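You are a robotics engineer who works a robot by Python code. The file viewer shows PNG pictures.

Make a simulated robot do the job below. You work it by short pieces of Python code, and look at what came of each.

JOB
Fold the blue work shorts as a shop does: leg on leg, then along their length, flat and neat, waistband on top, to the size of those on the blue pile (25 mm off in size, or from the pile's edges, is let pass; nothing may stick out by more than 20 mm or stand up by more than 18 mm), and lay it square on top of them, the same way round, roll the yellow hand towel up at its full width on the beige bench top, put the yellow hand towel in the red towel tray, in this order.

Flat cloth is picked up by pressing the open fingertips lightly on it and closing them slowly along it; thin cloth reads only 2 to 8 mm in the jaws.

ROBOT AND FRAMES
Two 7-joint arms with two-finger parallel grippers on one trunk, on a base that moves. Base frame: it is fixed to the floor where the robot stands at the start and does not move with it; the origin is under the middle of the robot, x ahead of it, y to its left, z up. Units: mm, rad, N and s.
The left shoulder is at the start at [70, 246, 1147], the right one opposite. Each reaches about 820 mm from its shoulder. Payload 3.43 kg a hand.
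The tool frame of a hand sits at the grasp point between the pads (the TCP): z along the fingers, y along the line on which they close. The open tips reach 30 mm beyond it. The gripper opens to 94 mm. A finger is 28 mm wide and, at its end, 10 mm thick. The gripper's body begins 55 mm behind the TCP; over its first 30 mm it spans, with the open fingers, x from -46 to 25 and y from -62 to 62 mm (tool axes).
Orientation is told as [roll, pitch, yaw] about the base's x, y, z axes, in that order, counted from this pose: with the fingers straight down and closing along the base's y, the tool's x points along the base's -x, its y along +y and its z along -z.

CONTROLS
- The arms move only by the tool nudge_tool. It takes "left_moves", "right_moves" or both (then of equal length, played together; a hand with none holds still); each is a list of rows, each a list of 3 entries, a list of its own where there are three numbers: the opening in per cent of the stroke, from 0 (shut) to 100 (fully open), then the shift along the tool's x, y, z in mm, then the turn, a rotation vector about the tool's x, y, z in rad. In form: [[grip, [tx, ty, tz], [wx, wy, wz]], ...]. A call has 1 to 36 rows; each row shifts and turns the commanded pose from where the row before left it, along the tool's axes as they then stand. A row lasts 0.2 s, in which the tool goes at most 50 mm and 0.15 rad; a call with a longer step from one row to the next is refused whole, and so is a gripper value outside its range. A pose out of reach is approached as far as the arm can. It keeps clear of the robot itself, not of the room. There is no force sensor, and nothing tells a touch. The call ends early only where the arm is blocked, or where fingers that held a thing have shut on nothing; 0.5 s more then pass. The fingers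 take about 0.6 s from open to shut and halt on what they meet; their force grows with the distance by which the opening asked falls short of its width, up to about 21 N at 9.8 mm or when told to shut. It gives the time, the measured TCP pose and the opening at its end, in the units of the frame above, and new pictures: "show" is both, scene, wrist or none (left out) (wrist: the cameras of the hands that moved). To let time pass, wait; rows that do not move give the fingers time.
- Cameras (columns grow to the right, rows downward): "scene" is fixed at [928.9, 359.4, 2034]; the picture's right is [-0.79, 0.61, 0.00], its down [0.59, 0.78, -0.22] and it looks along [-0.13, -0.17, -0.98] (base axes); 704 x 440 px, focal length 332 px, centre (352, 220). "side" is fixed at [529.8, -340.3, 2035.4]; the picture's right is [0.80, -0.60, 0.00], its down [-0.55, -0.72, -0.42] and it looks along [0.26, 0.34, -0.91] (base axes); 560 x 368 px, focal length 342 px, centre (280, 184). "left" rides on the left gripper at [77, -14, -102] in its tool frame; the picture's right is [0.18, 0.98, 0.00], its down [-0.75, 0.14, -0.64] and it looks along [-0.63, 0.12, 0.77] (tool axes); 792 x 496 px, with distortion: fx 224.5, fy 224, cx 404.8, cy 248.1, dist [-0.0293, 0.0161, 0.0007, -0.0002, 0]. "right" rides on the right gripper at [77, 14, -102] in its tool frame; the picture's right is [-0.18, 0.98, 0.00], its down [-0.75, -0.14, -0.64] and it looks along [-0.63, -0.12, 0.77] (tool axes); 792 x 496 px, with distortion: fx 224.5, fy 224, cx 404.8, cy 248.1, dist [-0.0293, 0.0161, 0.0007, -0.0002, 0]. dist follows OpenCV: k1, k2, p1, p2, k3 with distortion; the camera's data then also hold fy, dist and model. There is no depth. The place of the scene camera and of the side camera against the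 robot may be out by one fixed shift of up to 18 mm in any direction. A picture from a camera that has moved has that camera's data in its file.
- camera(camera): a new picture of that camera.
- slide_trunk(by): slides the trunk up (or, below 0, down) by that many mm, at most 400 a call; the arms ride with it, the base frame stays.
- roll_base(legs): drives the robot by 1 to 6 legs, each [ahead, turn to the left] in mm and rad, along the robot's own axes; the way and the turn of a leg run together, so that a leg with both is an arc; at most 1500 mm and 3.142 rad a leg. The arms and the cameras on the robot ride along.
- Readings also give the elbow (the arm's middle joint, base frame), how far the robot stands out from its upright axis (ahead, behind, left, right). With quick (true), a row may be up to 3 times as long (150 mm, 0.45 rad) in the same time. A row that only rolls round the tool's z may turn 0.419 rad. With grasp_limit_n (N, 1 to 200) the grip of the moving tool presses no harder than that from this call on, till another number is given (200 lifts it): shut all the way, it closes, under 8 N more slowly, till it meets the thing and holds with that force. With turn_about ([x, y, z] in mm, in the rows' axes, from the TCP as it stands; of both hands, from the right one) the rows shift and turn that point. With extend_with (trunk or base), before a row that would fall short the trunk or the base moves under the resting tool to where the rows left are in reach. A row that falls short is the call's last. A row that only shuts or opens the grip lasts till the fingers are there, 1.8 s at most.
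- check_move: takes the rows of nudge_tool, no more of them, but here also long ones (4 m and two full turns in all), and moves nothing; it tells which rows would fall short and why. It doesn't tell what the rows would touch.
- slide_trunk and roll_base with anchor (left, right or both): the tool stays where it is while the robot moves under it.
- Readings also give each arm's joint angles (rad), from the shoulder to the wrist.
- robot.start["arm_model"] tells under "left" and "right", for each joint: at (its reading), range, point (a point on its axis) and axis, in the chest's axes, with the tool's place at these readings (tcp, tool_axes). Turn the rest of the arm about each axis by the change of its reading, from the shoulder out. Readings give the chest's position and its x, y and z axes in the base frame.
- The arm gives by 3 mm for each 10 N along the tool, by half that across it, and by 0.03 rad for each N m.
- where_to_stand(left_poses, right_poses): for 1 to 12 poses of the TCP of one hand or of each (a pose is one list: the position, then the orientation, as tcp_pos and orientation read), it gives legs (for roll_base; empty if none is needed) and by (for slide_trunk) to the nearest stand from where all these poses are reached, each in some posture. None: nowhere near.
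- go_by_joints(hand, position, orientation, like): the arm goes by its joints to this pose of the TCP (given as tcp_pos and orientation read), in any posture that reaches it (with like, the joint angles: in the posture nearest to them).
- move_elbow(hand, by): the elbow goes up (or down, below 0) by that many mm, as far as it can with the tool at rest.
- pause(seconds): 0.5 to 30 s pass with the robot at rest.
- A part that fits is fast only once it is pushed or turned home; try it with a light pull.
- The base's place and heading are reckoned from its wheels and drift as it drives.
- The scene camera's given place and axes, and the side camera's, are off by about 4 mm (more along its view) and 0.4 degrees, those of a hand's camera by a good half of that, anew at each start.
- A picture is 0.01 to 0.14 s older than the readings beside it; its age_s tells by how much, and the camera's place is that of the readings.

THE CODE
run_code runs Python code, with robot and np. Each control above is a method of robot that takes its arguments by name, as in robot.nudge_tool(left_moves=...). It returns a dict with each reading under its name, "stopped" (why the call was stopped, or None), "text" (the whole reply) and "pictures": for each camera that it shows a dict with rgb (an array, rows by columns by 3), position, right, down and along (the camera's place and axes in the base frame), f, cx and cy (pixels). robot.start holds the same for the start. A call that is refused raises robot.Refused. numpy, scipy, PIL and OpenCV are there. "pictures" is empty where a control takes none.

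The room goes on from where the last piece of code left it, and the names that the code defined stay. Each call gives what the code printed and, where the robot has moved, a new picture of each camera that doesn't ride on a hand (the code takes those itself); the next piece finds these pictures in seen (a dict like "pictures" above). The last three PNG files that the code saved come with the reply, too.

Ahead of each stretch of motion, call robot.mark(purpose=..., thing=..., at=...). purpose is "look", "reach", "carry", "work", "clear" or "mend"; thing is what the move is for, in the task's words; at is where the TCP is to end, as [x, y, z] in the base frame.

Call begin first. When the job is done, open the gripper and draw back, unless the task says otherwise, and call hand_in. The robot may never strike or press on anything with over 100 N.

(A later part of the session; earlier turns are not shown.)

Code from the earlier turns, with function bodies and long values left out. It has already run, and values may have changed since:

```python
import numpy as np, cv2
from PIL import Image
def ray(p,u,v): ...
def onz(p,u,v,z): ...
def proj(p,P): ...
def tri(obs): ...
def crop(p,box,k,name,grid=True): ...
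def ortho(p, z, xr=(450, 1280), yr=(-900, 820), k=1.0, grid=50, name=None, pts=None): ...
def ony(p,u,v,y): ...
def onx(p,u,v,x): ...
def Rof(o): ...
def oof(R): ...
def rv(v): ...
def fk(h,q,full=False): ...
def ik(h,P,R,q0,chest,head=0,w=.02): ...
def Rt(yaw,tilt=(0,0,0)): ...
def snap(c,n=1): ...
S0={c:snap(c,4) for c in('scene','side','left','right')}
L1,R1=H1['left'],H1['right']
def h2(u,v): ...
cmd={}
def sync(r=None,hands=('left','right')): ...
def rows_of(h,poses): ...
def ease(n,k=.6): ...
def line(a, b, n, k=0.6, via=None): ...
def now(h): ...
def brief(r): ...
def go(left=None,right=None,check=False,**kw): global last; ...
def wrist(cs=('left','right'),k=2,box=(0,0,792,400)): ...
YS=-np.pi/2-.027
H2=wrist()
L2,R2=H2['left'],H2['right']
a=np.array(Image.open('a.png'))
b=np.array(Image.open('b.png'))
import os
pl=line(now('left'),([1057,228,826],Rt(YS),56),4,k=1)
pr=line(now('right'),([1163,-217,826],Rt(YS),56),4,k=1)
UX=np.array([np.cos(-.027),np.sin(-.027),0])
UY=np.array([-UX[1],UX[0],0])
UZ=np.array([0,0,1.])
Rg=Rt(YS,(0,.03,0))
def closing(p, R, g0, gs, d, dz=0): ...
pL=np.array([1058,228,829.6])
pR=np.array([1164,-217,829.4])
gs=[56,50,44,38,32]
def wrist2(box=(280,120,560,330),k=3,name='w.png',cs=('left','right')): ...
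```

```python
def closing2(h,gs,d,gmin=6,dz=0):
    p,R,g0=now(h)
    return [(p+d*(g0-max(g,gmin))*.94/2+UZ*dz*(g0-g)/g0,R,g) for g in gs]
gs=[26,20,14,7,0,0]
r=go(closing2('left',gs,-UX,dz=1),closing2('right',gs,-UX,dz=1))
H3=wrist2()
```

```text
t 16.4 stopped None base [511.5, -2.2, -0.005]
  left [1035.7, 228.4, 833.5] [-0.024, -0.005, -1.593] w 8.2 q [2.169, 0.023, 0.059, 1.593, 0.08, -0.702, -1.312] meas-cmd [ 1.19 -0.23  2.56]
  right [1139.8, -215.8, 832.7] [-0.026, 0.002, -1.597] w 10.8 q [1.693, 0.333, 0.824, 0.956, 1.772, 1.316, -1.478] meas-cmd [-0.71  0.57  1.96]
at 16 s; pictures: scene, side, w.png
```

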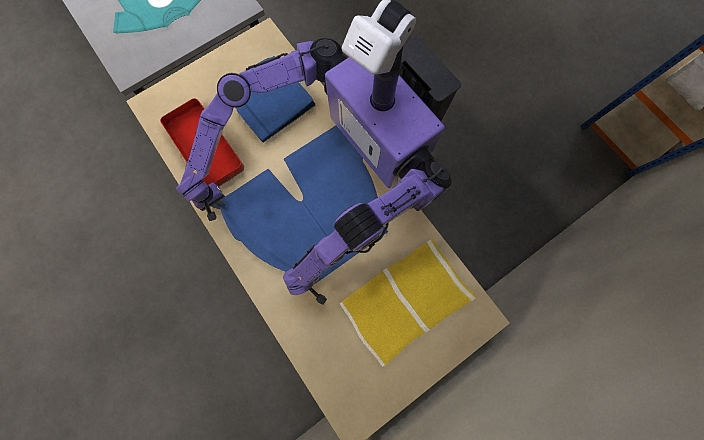

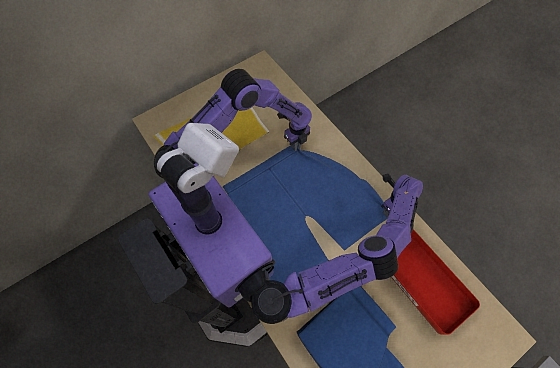

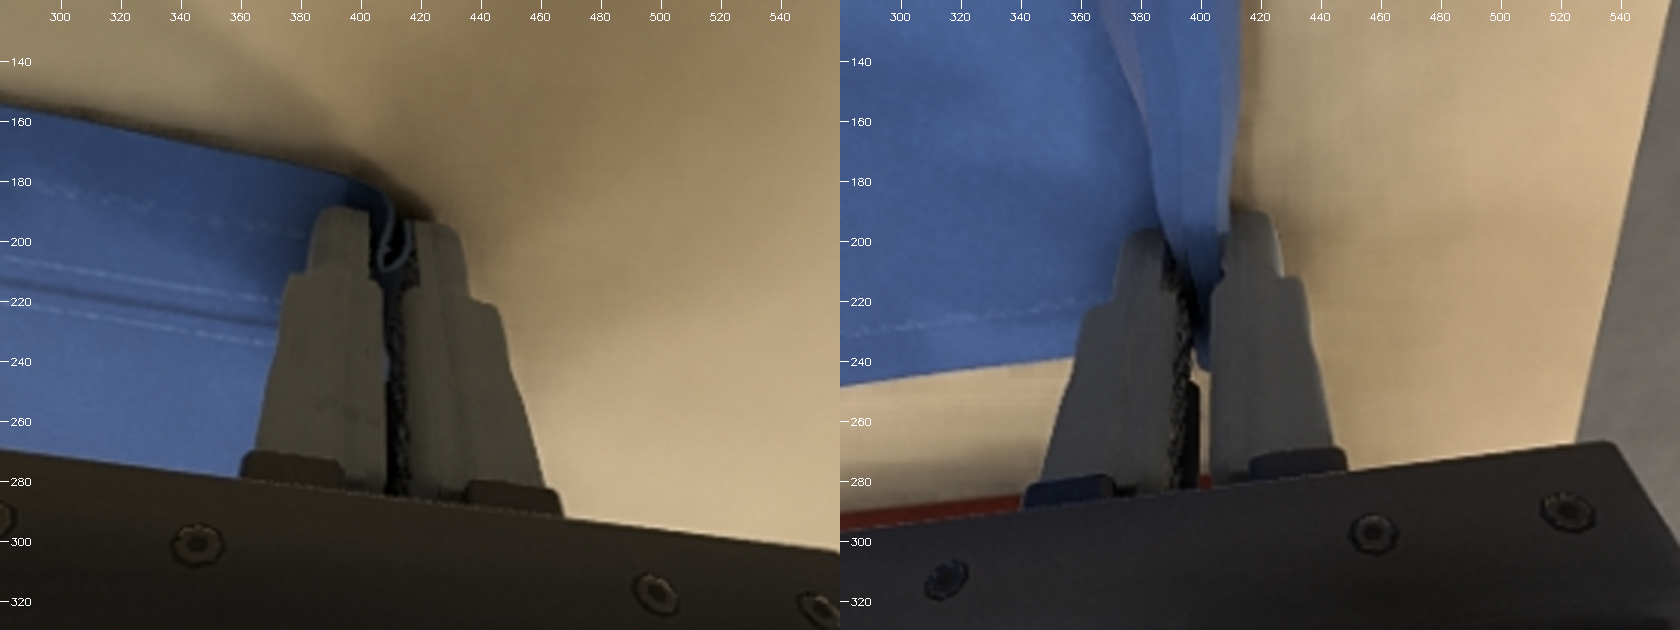

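```python
def tip(h):
    return cmd[h][0]+30*cmd[h][1][:,2]
C0=np.array([877.5,100,802.])
ARC={}
for h in('left','right'):
    t=tip(h);a=(t-C0)@UY;c=C0+a*UY;ARC[h]=(c,(t-c)@UX)
print(ARC)
def arcpose(h,th,tilt,k=.955,dz=0,g=0):
    c,L=ARC[h];kk=1-(1-k)*min(1,th/.6)
    R=Rt(YS,-tilt*UY);t=c+L*kk*(np.cos(th)*UX+np.sin(th)*UZ)+dz*UZ
    return (t-30*R[:,2],R,g)
TH1=np.radians(72)
ps={h:[arcpose(h,TH1*t,-.03+.58*t) for t in ease(12)] for h in ARC}
_=go(ps['left'],ps['right'],check=True)
if 'every row' in _['text']:
    robot.mark(purpose="work",thing="blue work shorts",at=list(ps['right'][-1][0]))
    r=go(ps['left'],ps['right'])
    H4=wrist()
```

```text
{'left': (array([881.09, 232.75, 802.  ]), np.float64(152.57909461027123)), 'right': (array([ 869.15, -209.06,  802.  ]), np.float64(270.55400018812156))}
left_moves 12 max step 21.2 0.064
right_moves 12 max step 37.0 0.064
left hand would fall short: row 11, 12 (row 11: joint 1, 4 at its end (1 is at the shoulder); short by 6.0 mm and 0.017 rad; the last pose is in reach with the trunk moved by 100.0 mm; with extend_with the robot looks for a place from which the rows are in reach)
at 16 s; pictures: scene, side
```

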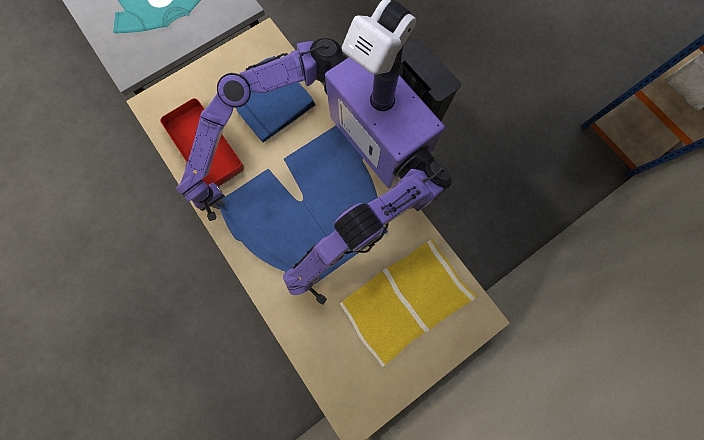

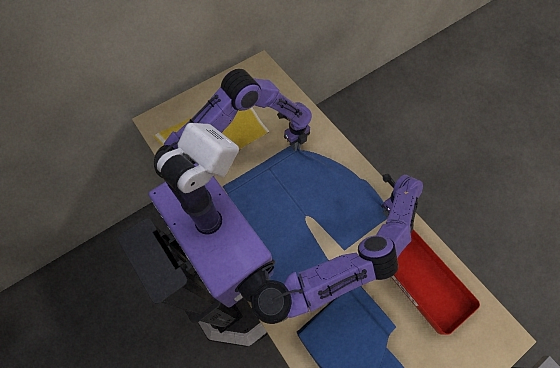

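```python
TT={'left':.33,'right':.5}
ps={h:[arcpose(h,TH1*t,-.03+(TT[h]+.03)*t) for t in ease(12)] for h in ARC}
_=go(ps['left'],ps['right'],check=True)
if 'every row' in _['text']:
    robot.mark(purpose="work",thing="blue work shorts",at=[float(x) for x in ps['right'][-1][0]])
    r=go(ps['left'],ps['right'])
    H4=wrist()
```

```text
left_moves 12 max step 21.0 0.04
right_moves 12 max step 37.0 0.059
every row is in reach
t 19.4 stopped None base [511.5, -2.2, -0.005]
  left [915.9, 231.7, 969.3] [0.332, 0.003, -1.599] w 4.8 q [2.948, 0.009, 0.044, 2.429, -0.072, -0.218, -1.388] meas-cmd [-0.48 -0.1   0.34]
  right [934.1, -210.8, 1074.2] [0.499, 0.003, -1.599] w 10.1 q [2.712, 1.054, 0.757, 2.403, 1.194, 1.424, -0.735] meas-cmd [-0.49  0.03  0.14]
at 20 s; pictures: scene, side, left.png, right.png
```

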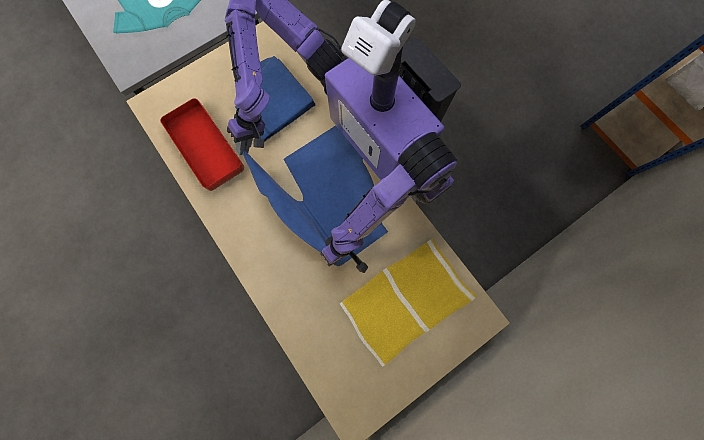

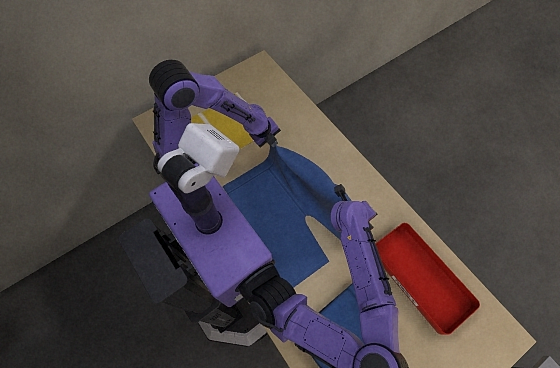

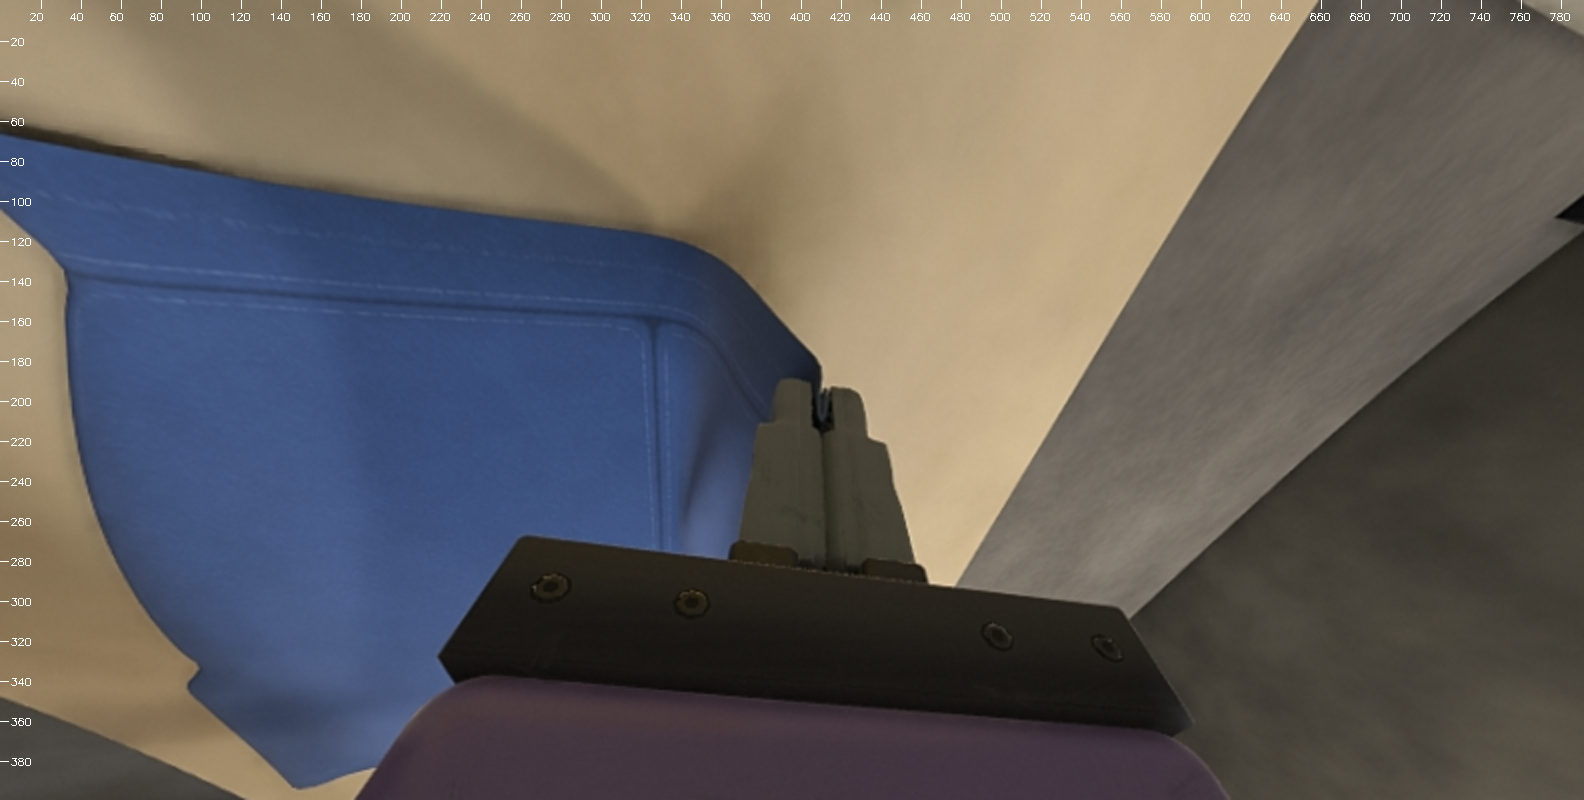

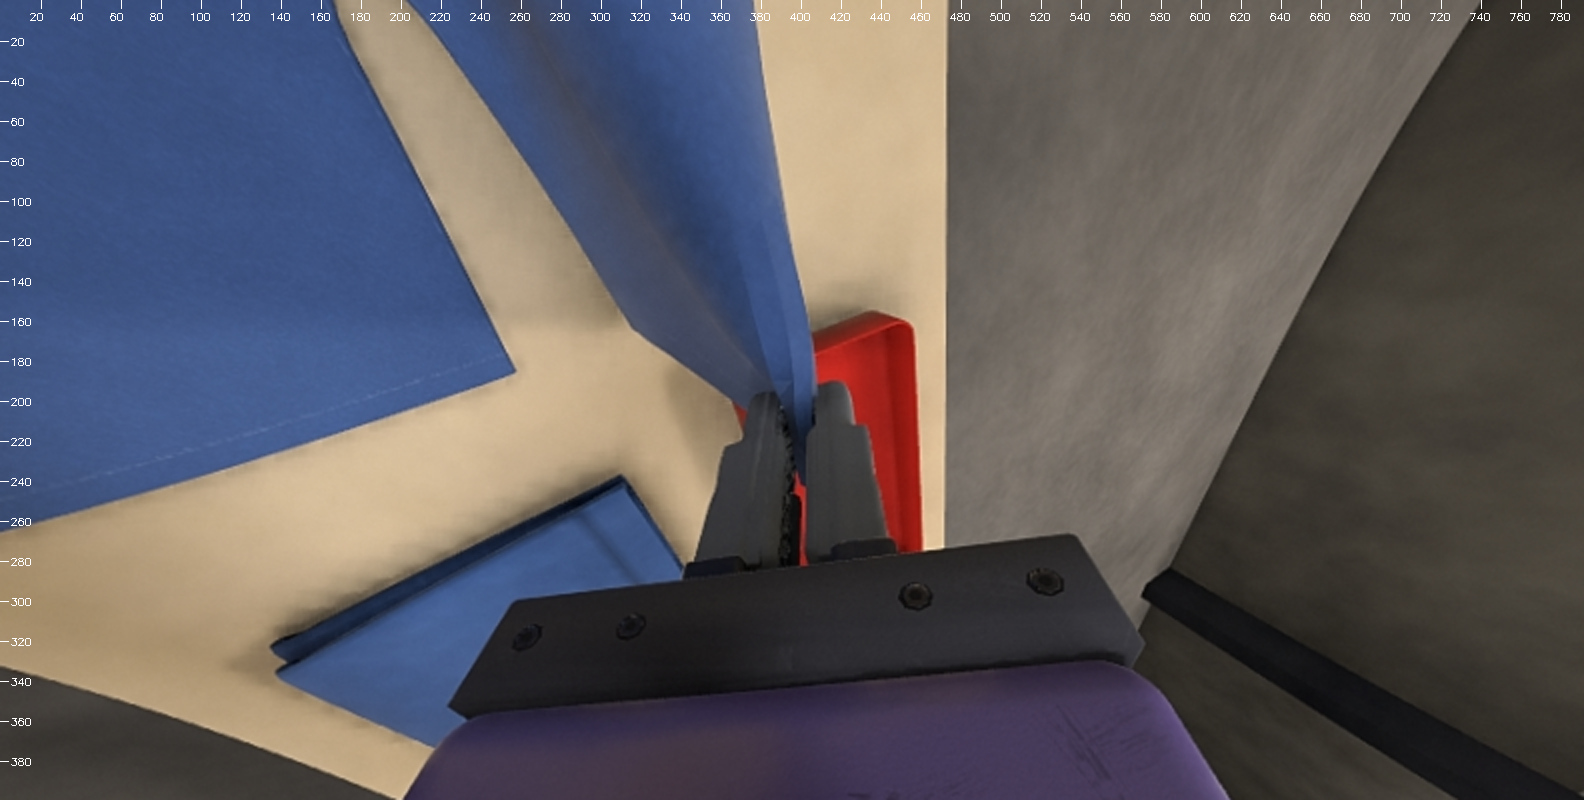

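```python
robot.mark(purpose="work",thing="blue work shorts",at=[934,-211,1074])
r=robot.roll_base(legs=[[-305,0]],anchor='both');last=r;brief(r)
print(r['text'][:300])
H5={c:snap(c,2) for c in('left','right','scene','side')}
crop(H5['scene'],(180,100,420,310),4,'a.png');crop(H5['side'],(190,100,430,330),4,'b.png')
```

```text
t 27.3 stopped None base [195.6, -5.2, 0.006]
  left [912.4, 233.1, 969.1] [0.33, 0.004, -1.595] w 4.8 q [2.089, 0.031, 0.096, 0.962, 0.117, -0.935, -1.274] meas-cmd [-3.98  1.3   0.14]
  right [932.1, -209.0, 1074.0] [0.499, 0.003, -1.595] w 10.1 q [2.023, 0.377, 0.974, 0.983, 1.553, 1.234, -1.353] meas-cmd [-2.49  1.83 -0.06]
time_s: 27.3
left_tcp_pos: [912.4, 233.1, 969.1]
left_orientation: [0.33, 0.004, -1.595]
left_width: 4.8
left_joint angles: [2.089, 0.031, 0.096, 0.962, 0.117, -0.935, -1.274]
left_elbow: [535.0, 250.0, 1265.0]
right_tcp_pos: [932.1, -209.0, 1074.0]
right_orientation: [0.499, 0.003, -1.595]
right_wi
at 27 s; pictures: scene, side, a.png, b.png
```

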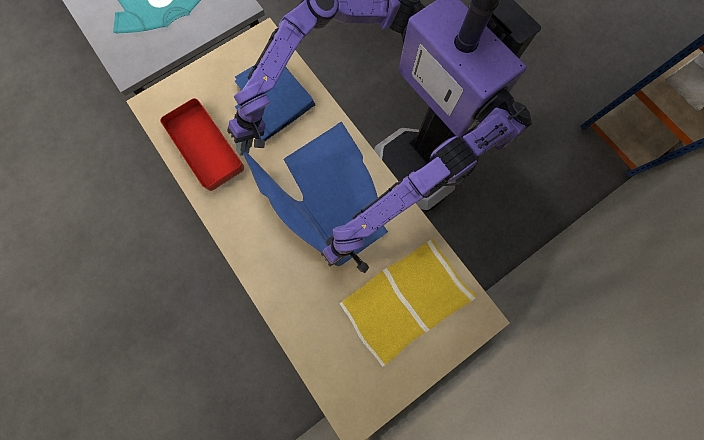

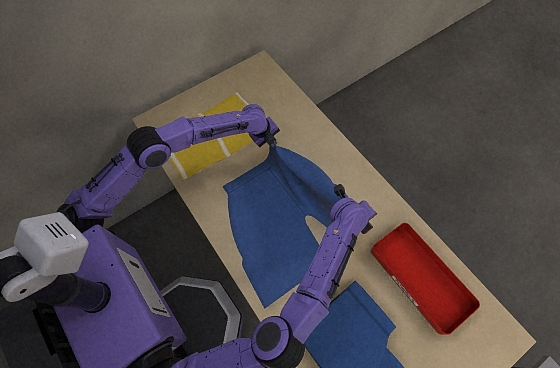

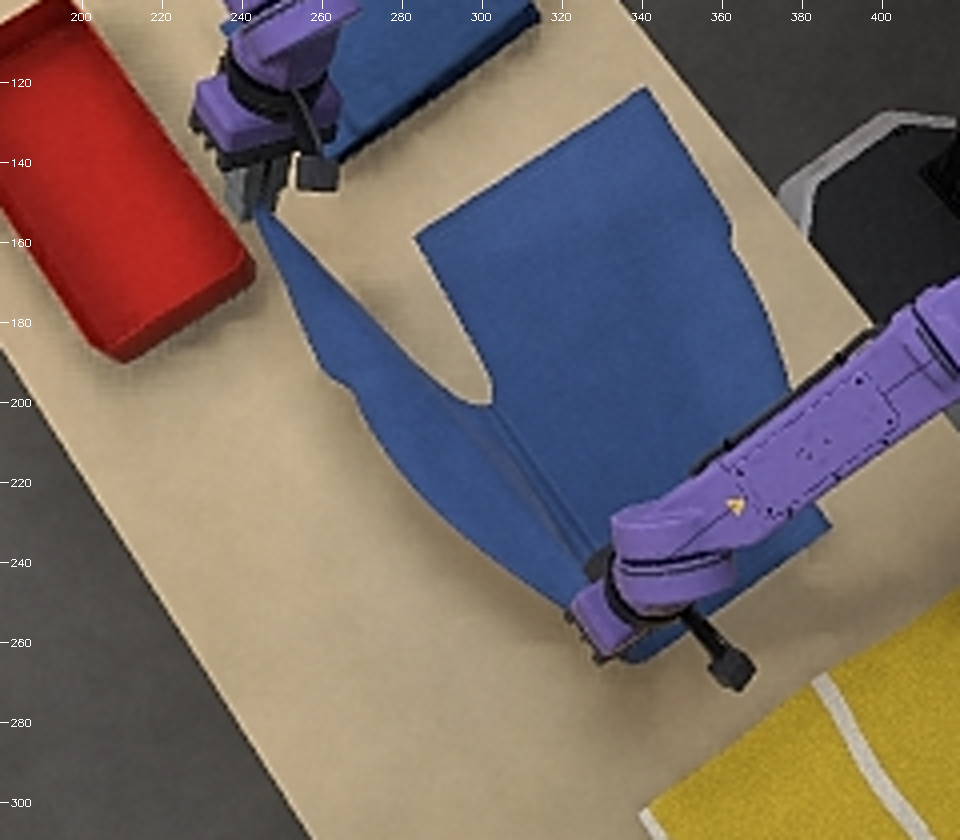

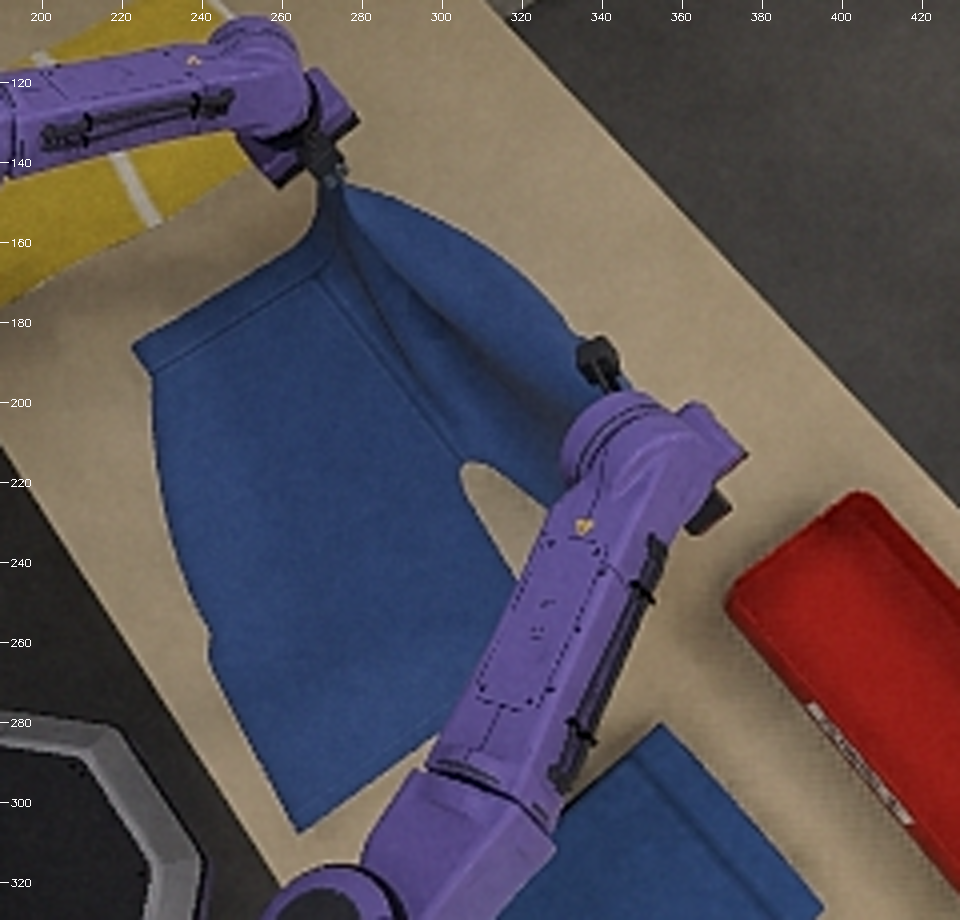

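```python
print(r['chest axes'])
def pair(ps,z,xr,yr,k,name,grid=50,axis=1):
    ims=[]
    for p in ps:
        ortho(p,z,xr=xr,yr=yr,k=k,grid=grid,name='/tmp/t.bmp');ims.append(np.array(Image.open('/tmp/t.bmp')))
    Image.fromarray(np.concatenate(ims,axis)).save(name)
pair([H4['left'],H5['left'],S0['scene']],802,(520,960),(-280,300),1.3,'a.png',axis=0)
pair([H4['right'],H5['right']],802,(520,960),(-480,0),1.6,'b.png')
```

```text
[[1.0, 0.0041, -0.0008], [-0.0041, 1.0, 0.0], [0.0008, 0.0, 1.0]]
at 27 s; pictures: a.png, b.png
```

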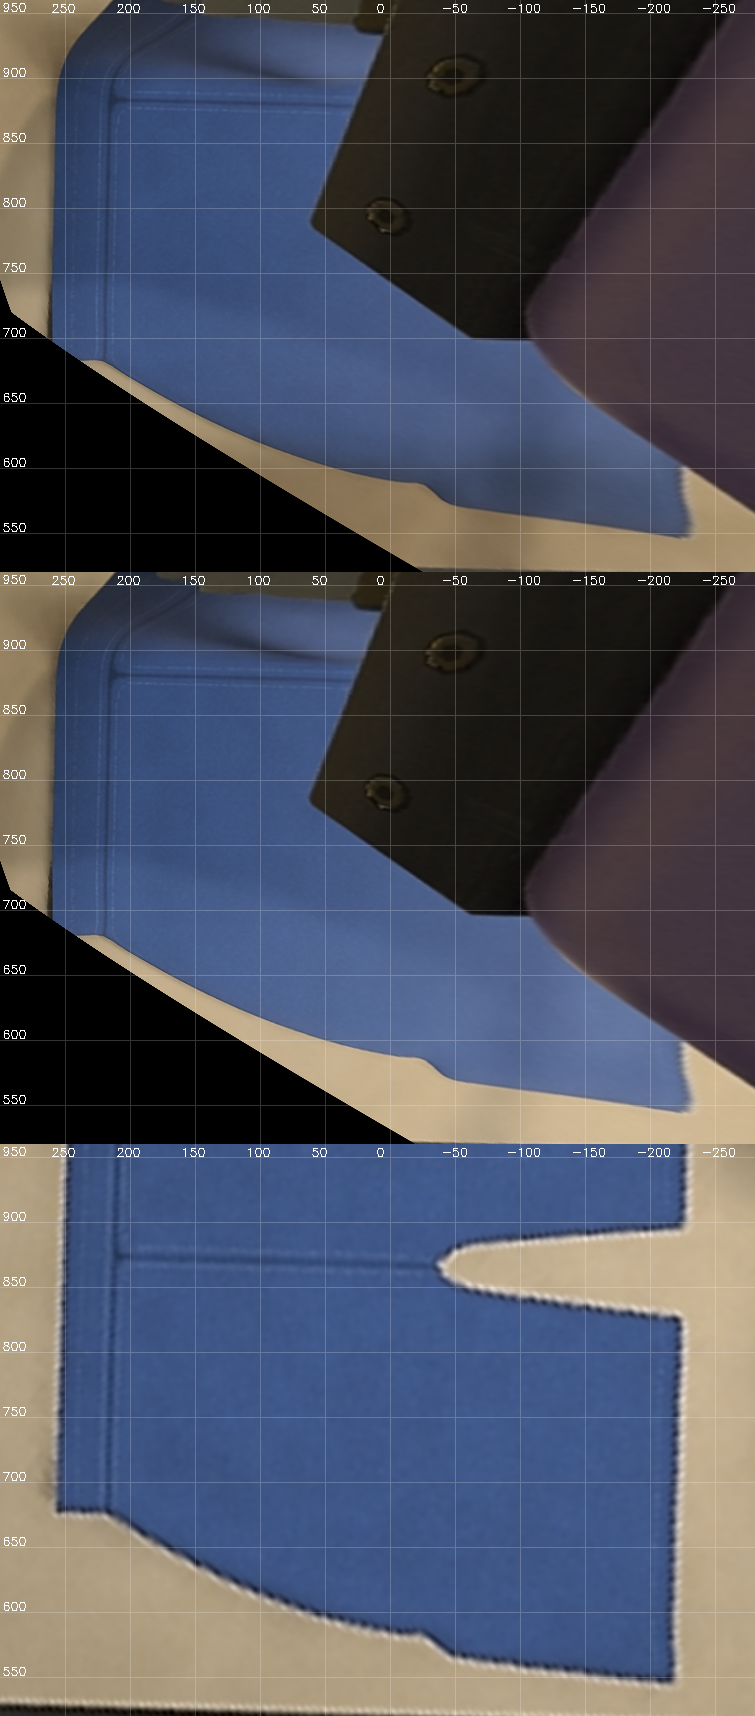

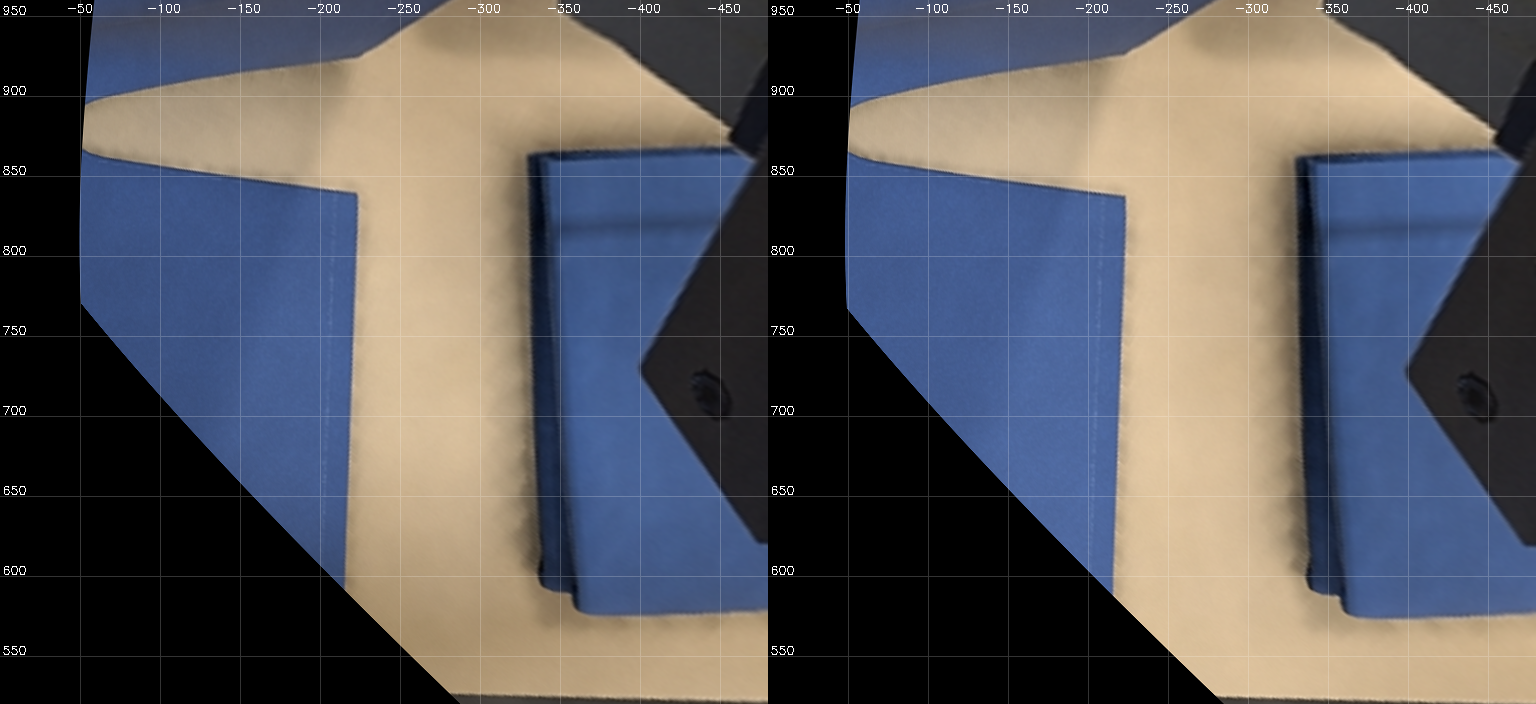

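```python
sync()
for h in ARC: ARC[h]=(ARC[h][0]+np.array([-2,.5,0]),ARC[h][1])
TH2=np.radians(158)
def seg(h,n=14):
    out=[]
    for t in ease(n):
        tt=min(1,t*1.25)
        out.append(arcpose(h,TH1+(TH2-TH1)*t,TT[h]+(1.0-TT[h])*tt,k=.955+.01*t))
    return out
ps={h:seg(h) for h in ARC}
print(ps['left'][-1][0],ps['right'][-1][0])
_=go(ps['left'],ps['right'],check=True)
if 'every row' in _['text']:
    robot.mark(purpose="work",thing="blue work shorts",at=[float(x) for x in ps['right'][-1][0]])
    r=go(ps['left'],ps['right'])
    H6=wrist()
```

```text
[717.38 237.62 873.37] [ 599.93 -201.34  916.01]
left_moves 14 max step 23.3 0.08
right_moves 14 max step 38.8 0.06
right hand would fall short: row 10, 11, 12, 13, 14 (row 10: joint 4 at its end (1 is at the shoulder); short by 34.0 mm and 0.052 rad; the last pose is in reach with the trunk moved by 100.0 mm; with extend_with the robot looks for a place from which the rows are in reach)
at 27 s; pictures: scene, side
```

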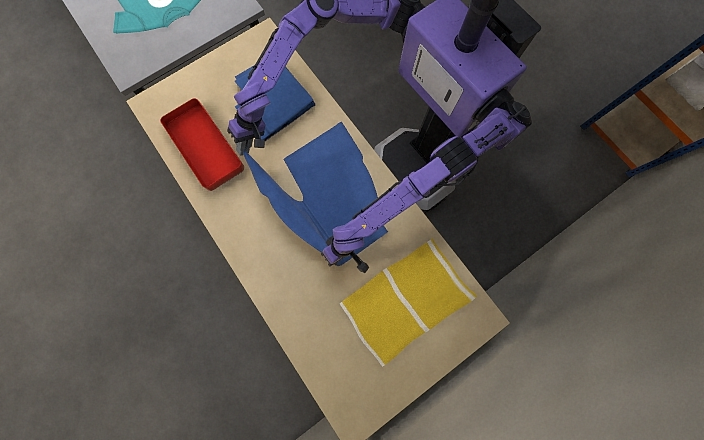

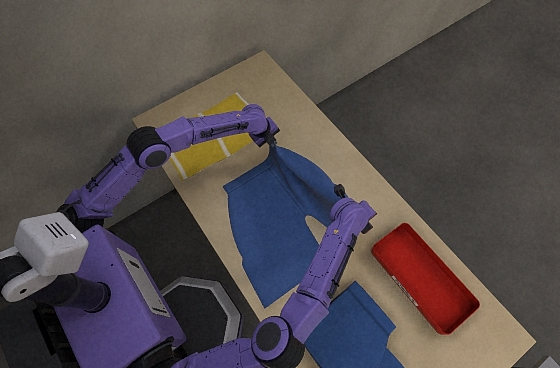

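```python
robot.mark(purpose="work",thing="blue work shorts",at=[600,-201,916])
r=robot.slide_trunk(by=100,anchor='both');last=r;brief(r);sync()
ps={h:seg(h) for h in ARC}
_=go(ps['left'],ps['right'],check=True)
if 'every row' in _['text']:
    r=go(ps['left'],ps['right'])
    H6=wrist()
```

```text
t 29.7 stopped None base [195.7, -5.2, 0.006]
  left [912.1, 232.7, 968.8] [0.332, 0.003, -1.595] w 4.8 q [1.881, 0.021, 0.082, 0.89, 0.077, -0.771, -1.323] meas-cmd [-0.3 -0.4 -0.3]
  right [931.6, -209.0, 1073.0] [0.499, 0.004, -1.593] w 10.1 q [1.878, 0.4, 0.949, 1.045, 1.497, 1.038, -1.19] meas-cmd [-0.5  0.  -1. ]
left_moves 14 max step 23.3 0.08
right_moves 14 max step 38.8 0.06
every row is in reach
t 33.3 stopped None base [195.7, -5.2, 0.006]
  left [717.0, 238.1, 874.4] [0.998, 0.002, -1.602] w 4.8 q [1.897, -0.161, -0.082, 1.977, -0.344, 1.264, -1.77] meas-cmd [-0.38  0.48  1.03]
  right [600.4, -200.6, 916.9] [1.002, 0.0, -1.597] w 9.8 q [1.773, 0.628, 0.415, 2.386, -0.628, 1.754, 0.325] meas-cmd [0.47 0.74 0.89]
at 34 s; pictures: scene, side, left.png, right.png
```

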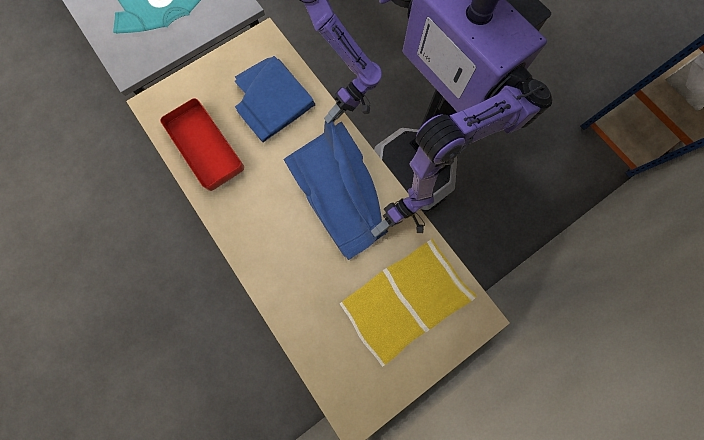

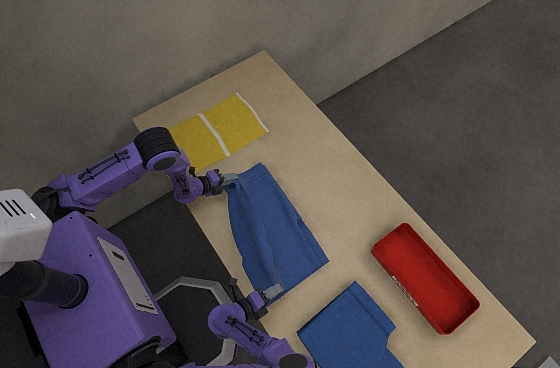

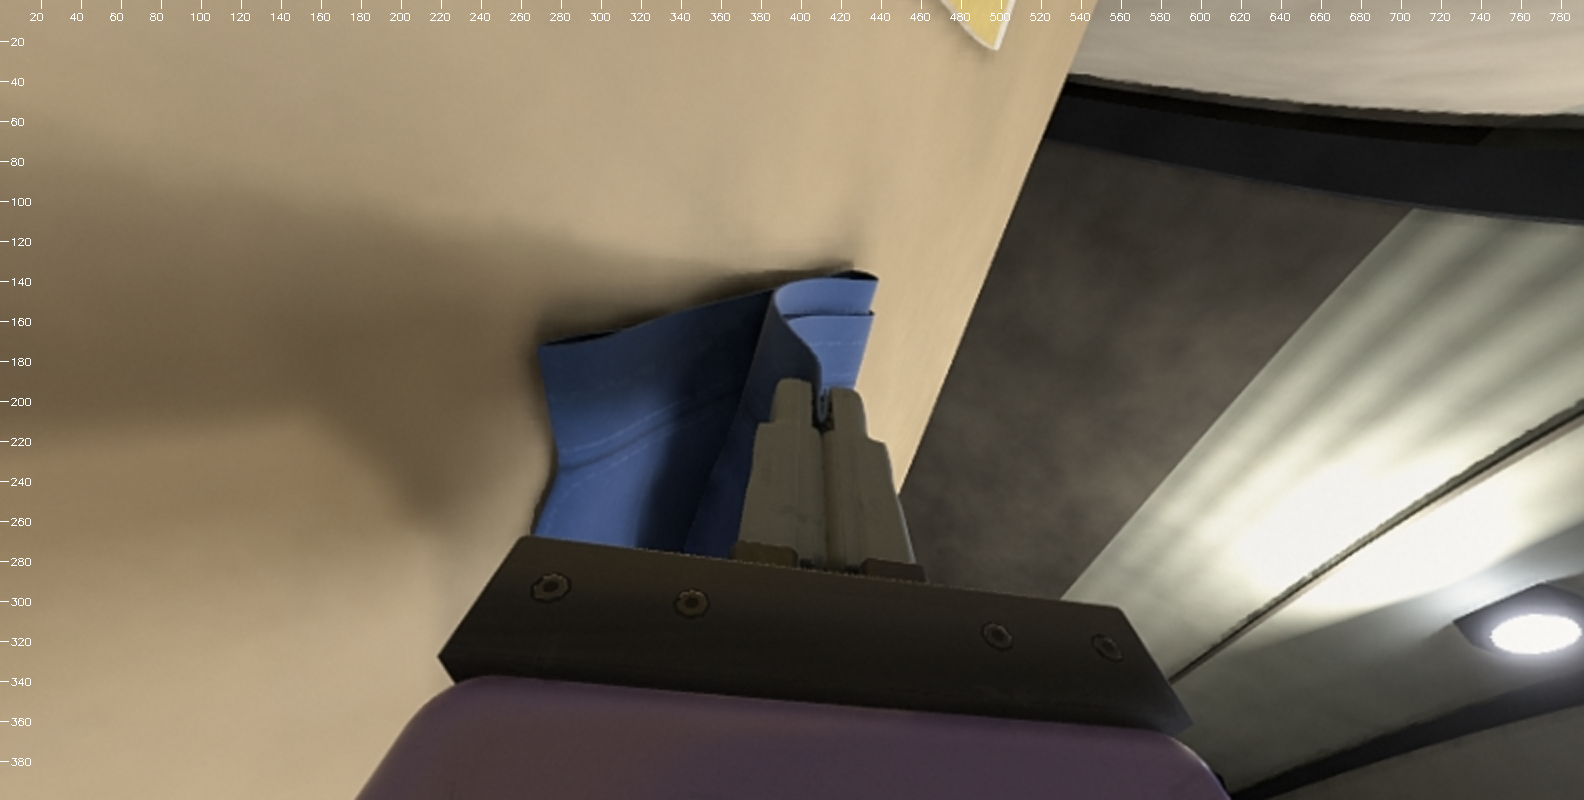

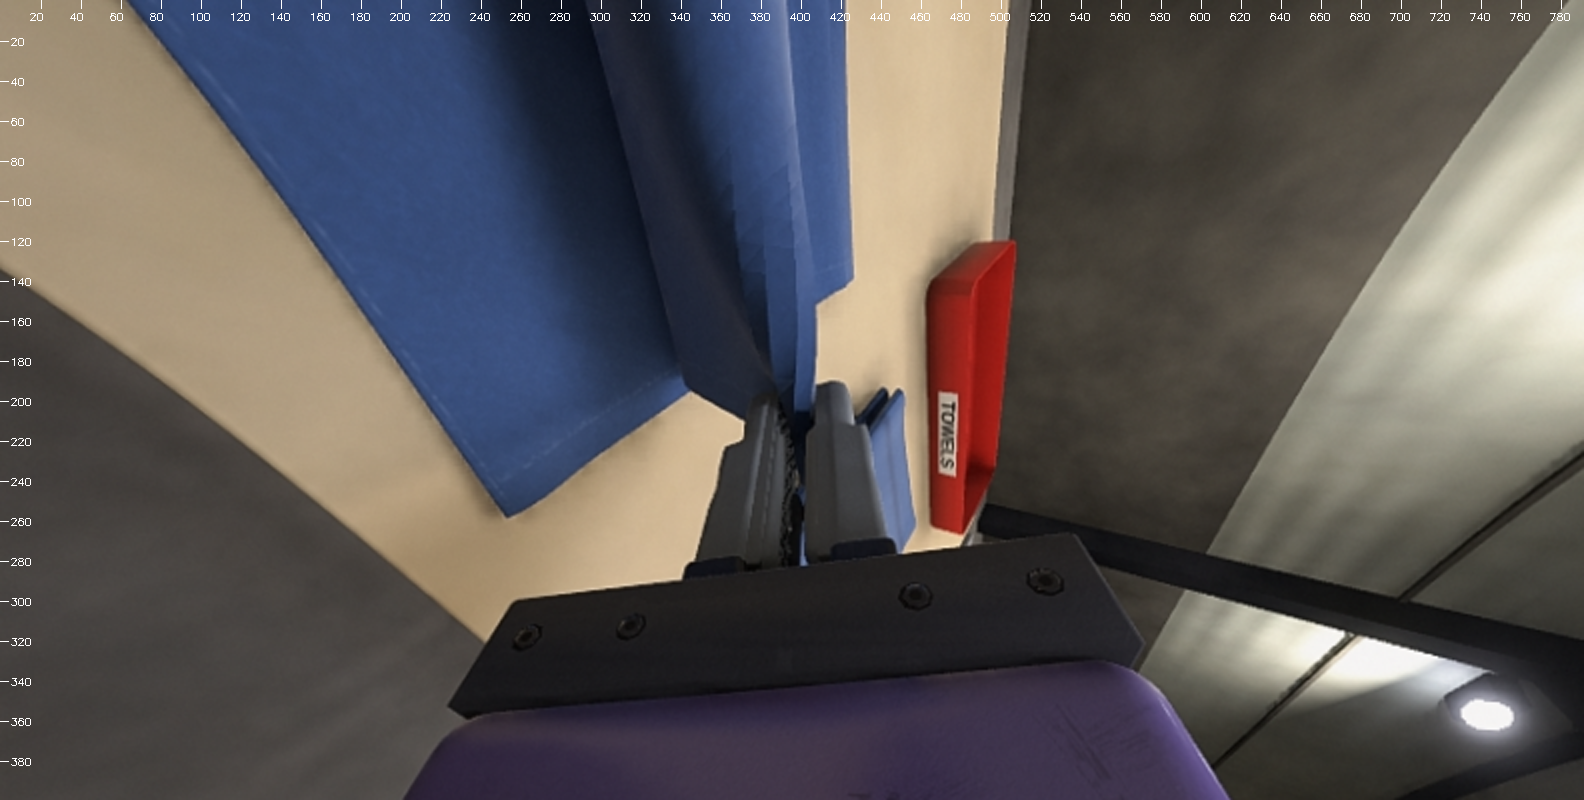

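```python
F={c:snap(c,4) for c in('scene','side')}
def enh(name,g=1.6):
    a=np.array(Image.open(name)).astype(float);Image.fromarray(np.clip(a*g,0,255).astype(np.uint8)).save(name)
def fixed(z=806,xr=(500,960),yr=(-330,330),k=1.6,name='a.png',g=1.5):
    F={c:snap(c,4) for c in('scene','side')}
    pair([F['scene'],F['side']],z,xr,yr,k,name,axis=0);enh(name,g);return F
F=fixed(z=830)
crop(H6['left'],(250,110,470,290),6,'b.png');enh('b.png')
```

```text
at 34 s; pictures: a.png, b.png
```

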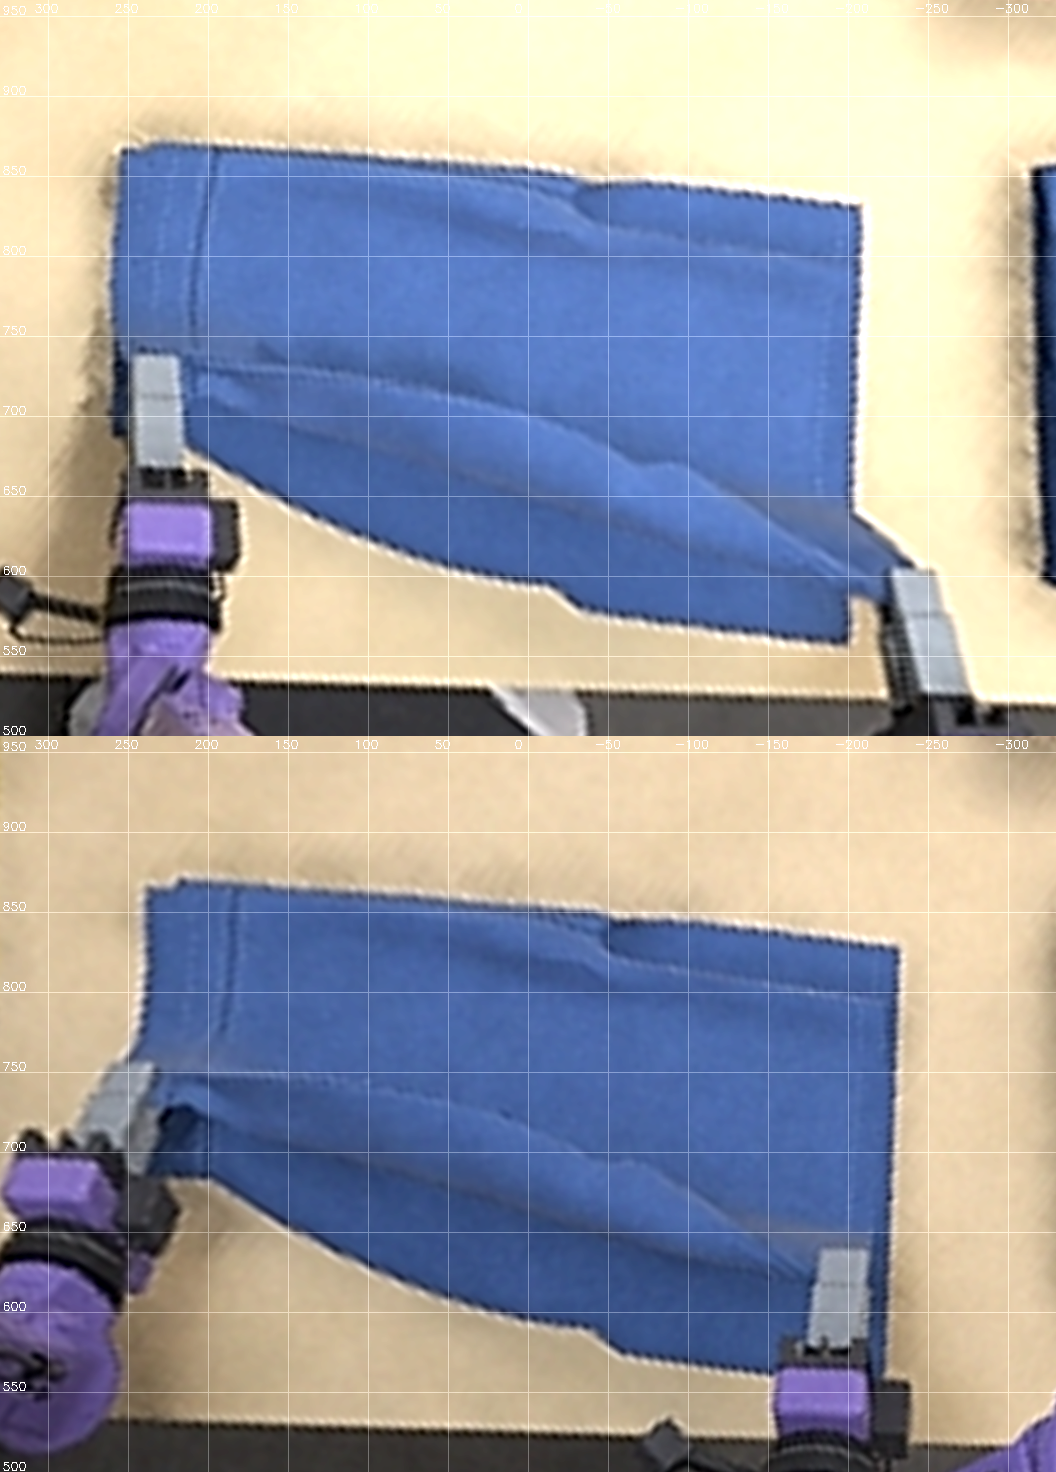

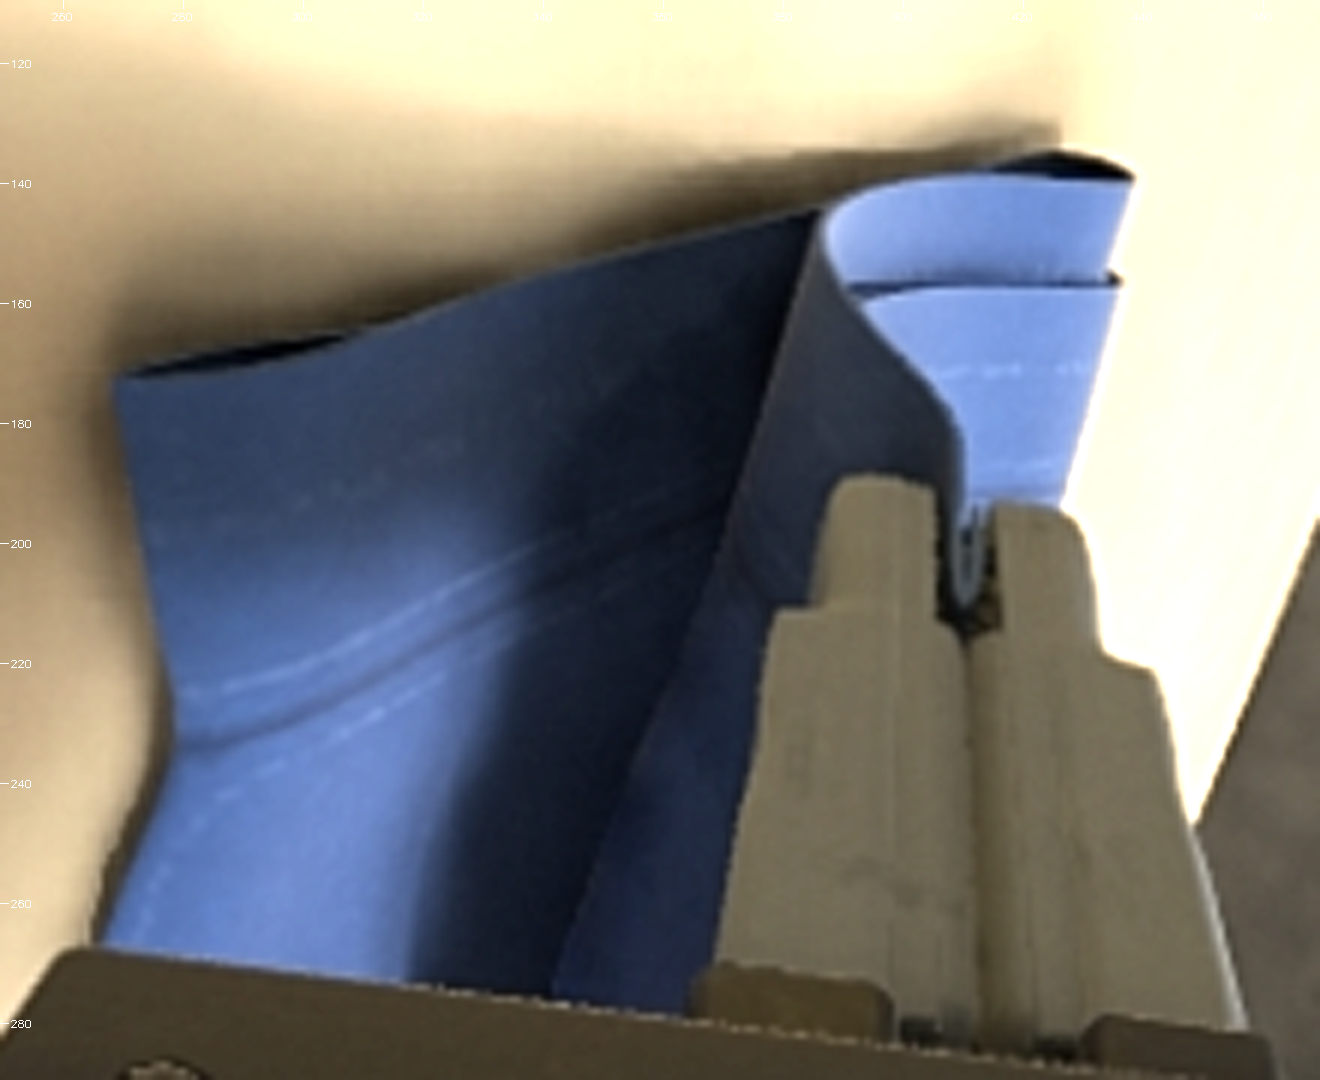

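```python
def dh(h,d,hh,tilt=1.0,dy=0,g=0):
    c,L=ARC[h];R=Rt(YS,-tilt*UY);t=c-d*UX+hh*UZ+dy*UY
    return (t-30*R[:,2],R,g)
for h in ARC:
    t=tip(h)-ARC[h][0];print(h,-t@UX,t[2],t@UY)
upR=[(232,107),(205,133),(170,165),(132,197),(95,226),(60,248),(32,260),(14,264)]
upL=[(134,58),(126,65),(114,76),(98,91),(78,108),(54,127),(30,141),(14,146)]
ds=[14,24,40,58,78,98,114,124];cs=[8,9,11,15,19,22,24,25]
pl=[dh('left',d,h_) for d,h_ in upL]+[dh('left',d,152+c-d) for d,c in zip(ds,cs)]
pr=[dh('right',d,h_) for d,h_ in upR]+[dh('right',d,270+c-d) for d,c in zip(ds,cs)]
_=go(pl,pr,check=True)
if 'every row' in _['text']:
    robot.mark(purpose="mend",thing="blue work shorts",at=[float(x) for x in pr[-1][0]])
    r=go(pl,pr)
    H7=wrist(cs=('right',));F=fixed(z=806,g=1.3)
```

```text
left 136.51746250971462 55.15663513839252 -8.251947046349225e-15
right 242.07343523618476 97.80401641342712 1.3451530788482237e-14
left_moves 16 max step 30.6 0.0
right_moves 16 max step 49.7 0.0
every row is in reach
t 37.4 stopped None base [195.7, -5.2, 0.006]
  left [728.8, 237.7, 872.4] [0.998, 0.002, -1.602] w 4.8 q [1.888, -0.155, -0.084, 1.934, -0.333, 1.223, -1.758] meas-cmd [-1.1   0.42  1.19]
  right [717.8, -204.4, 990.0] [1.002, 0.0, -1.599] w 9.8 q [2.014, 0.754, 0.567, 2.234, -0.169, 1.286, 0.237] meas-cmd [-0.16  0.13  0.79]
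at 38 s; pictures: scene, side, right.png, a.png
```

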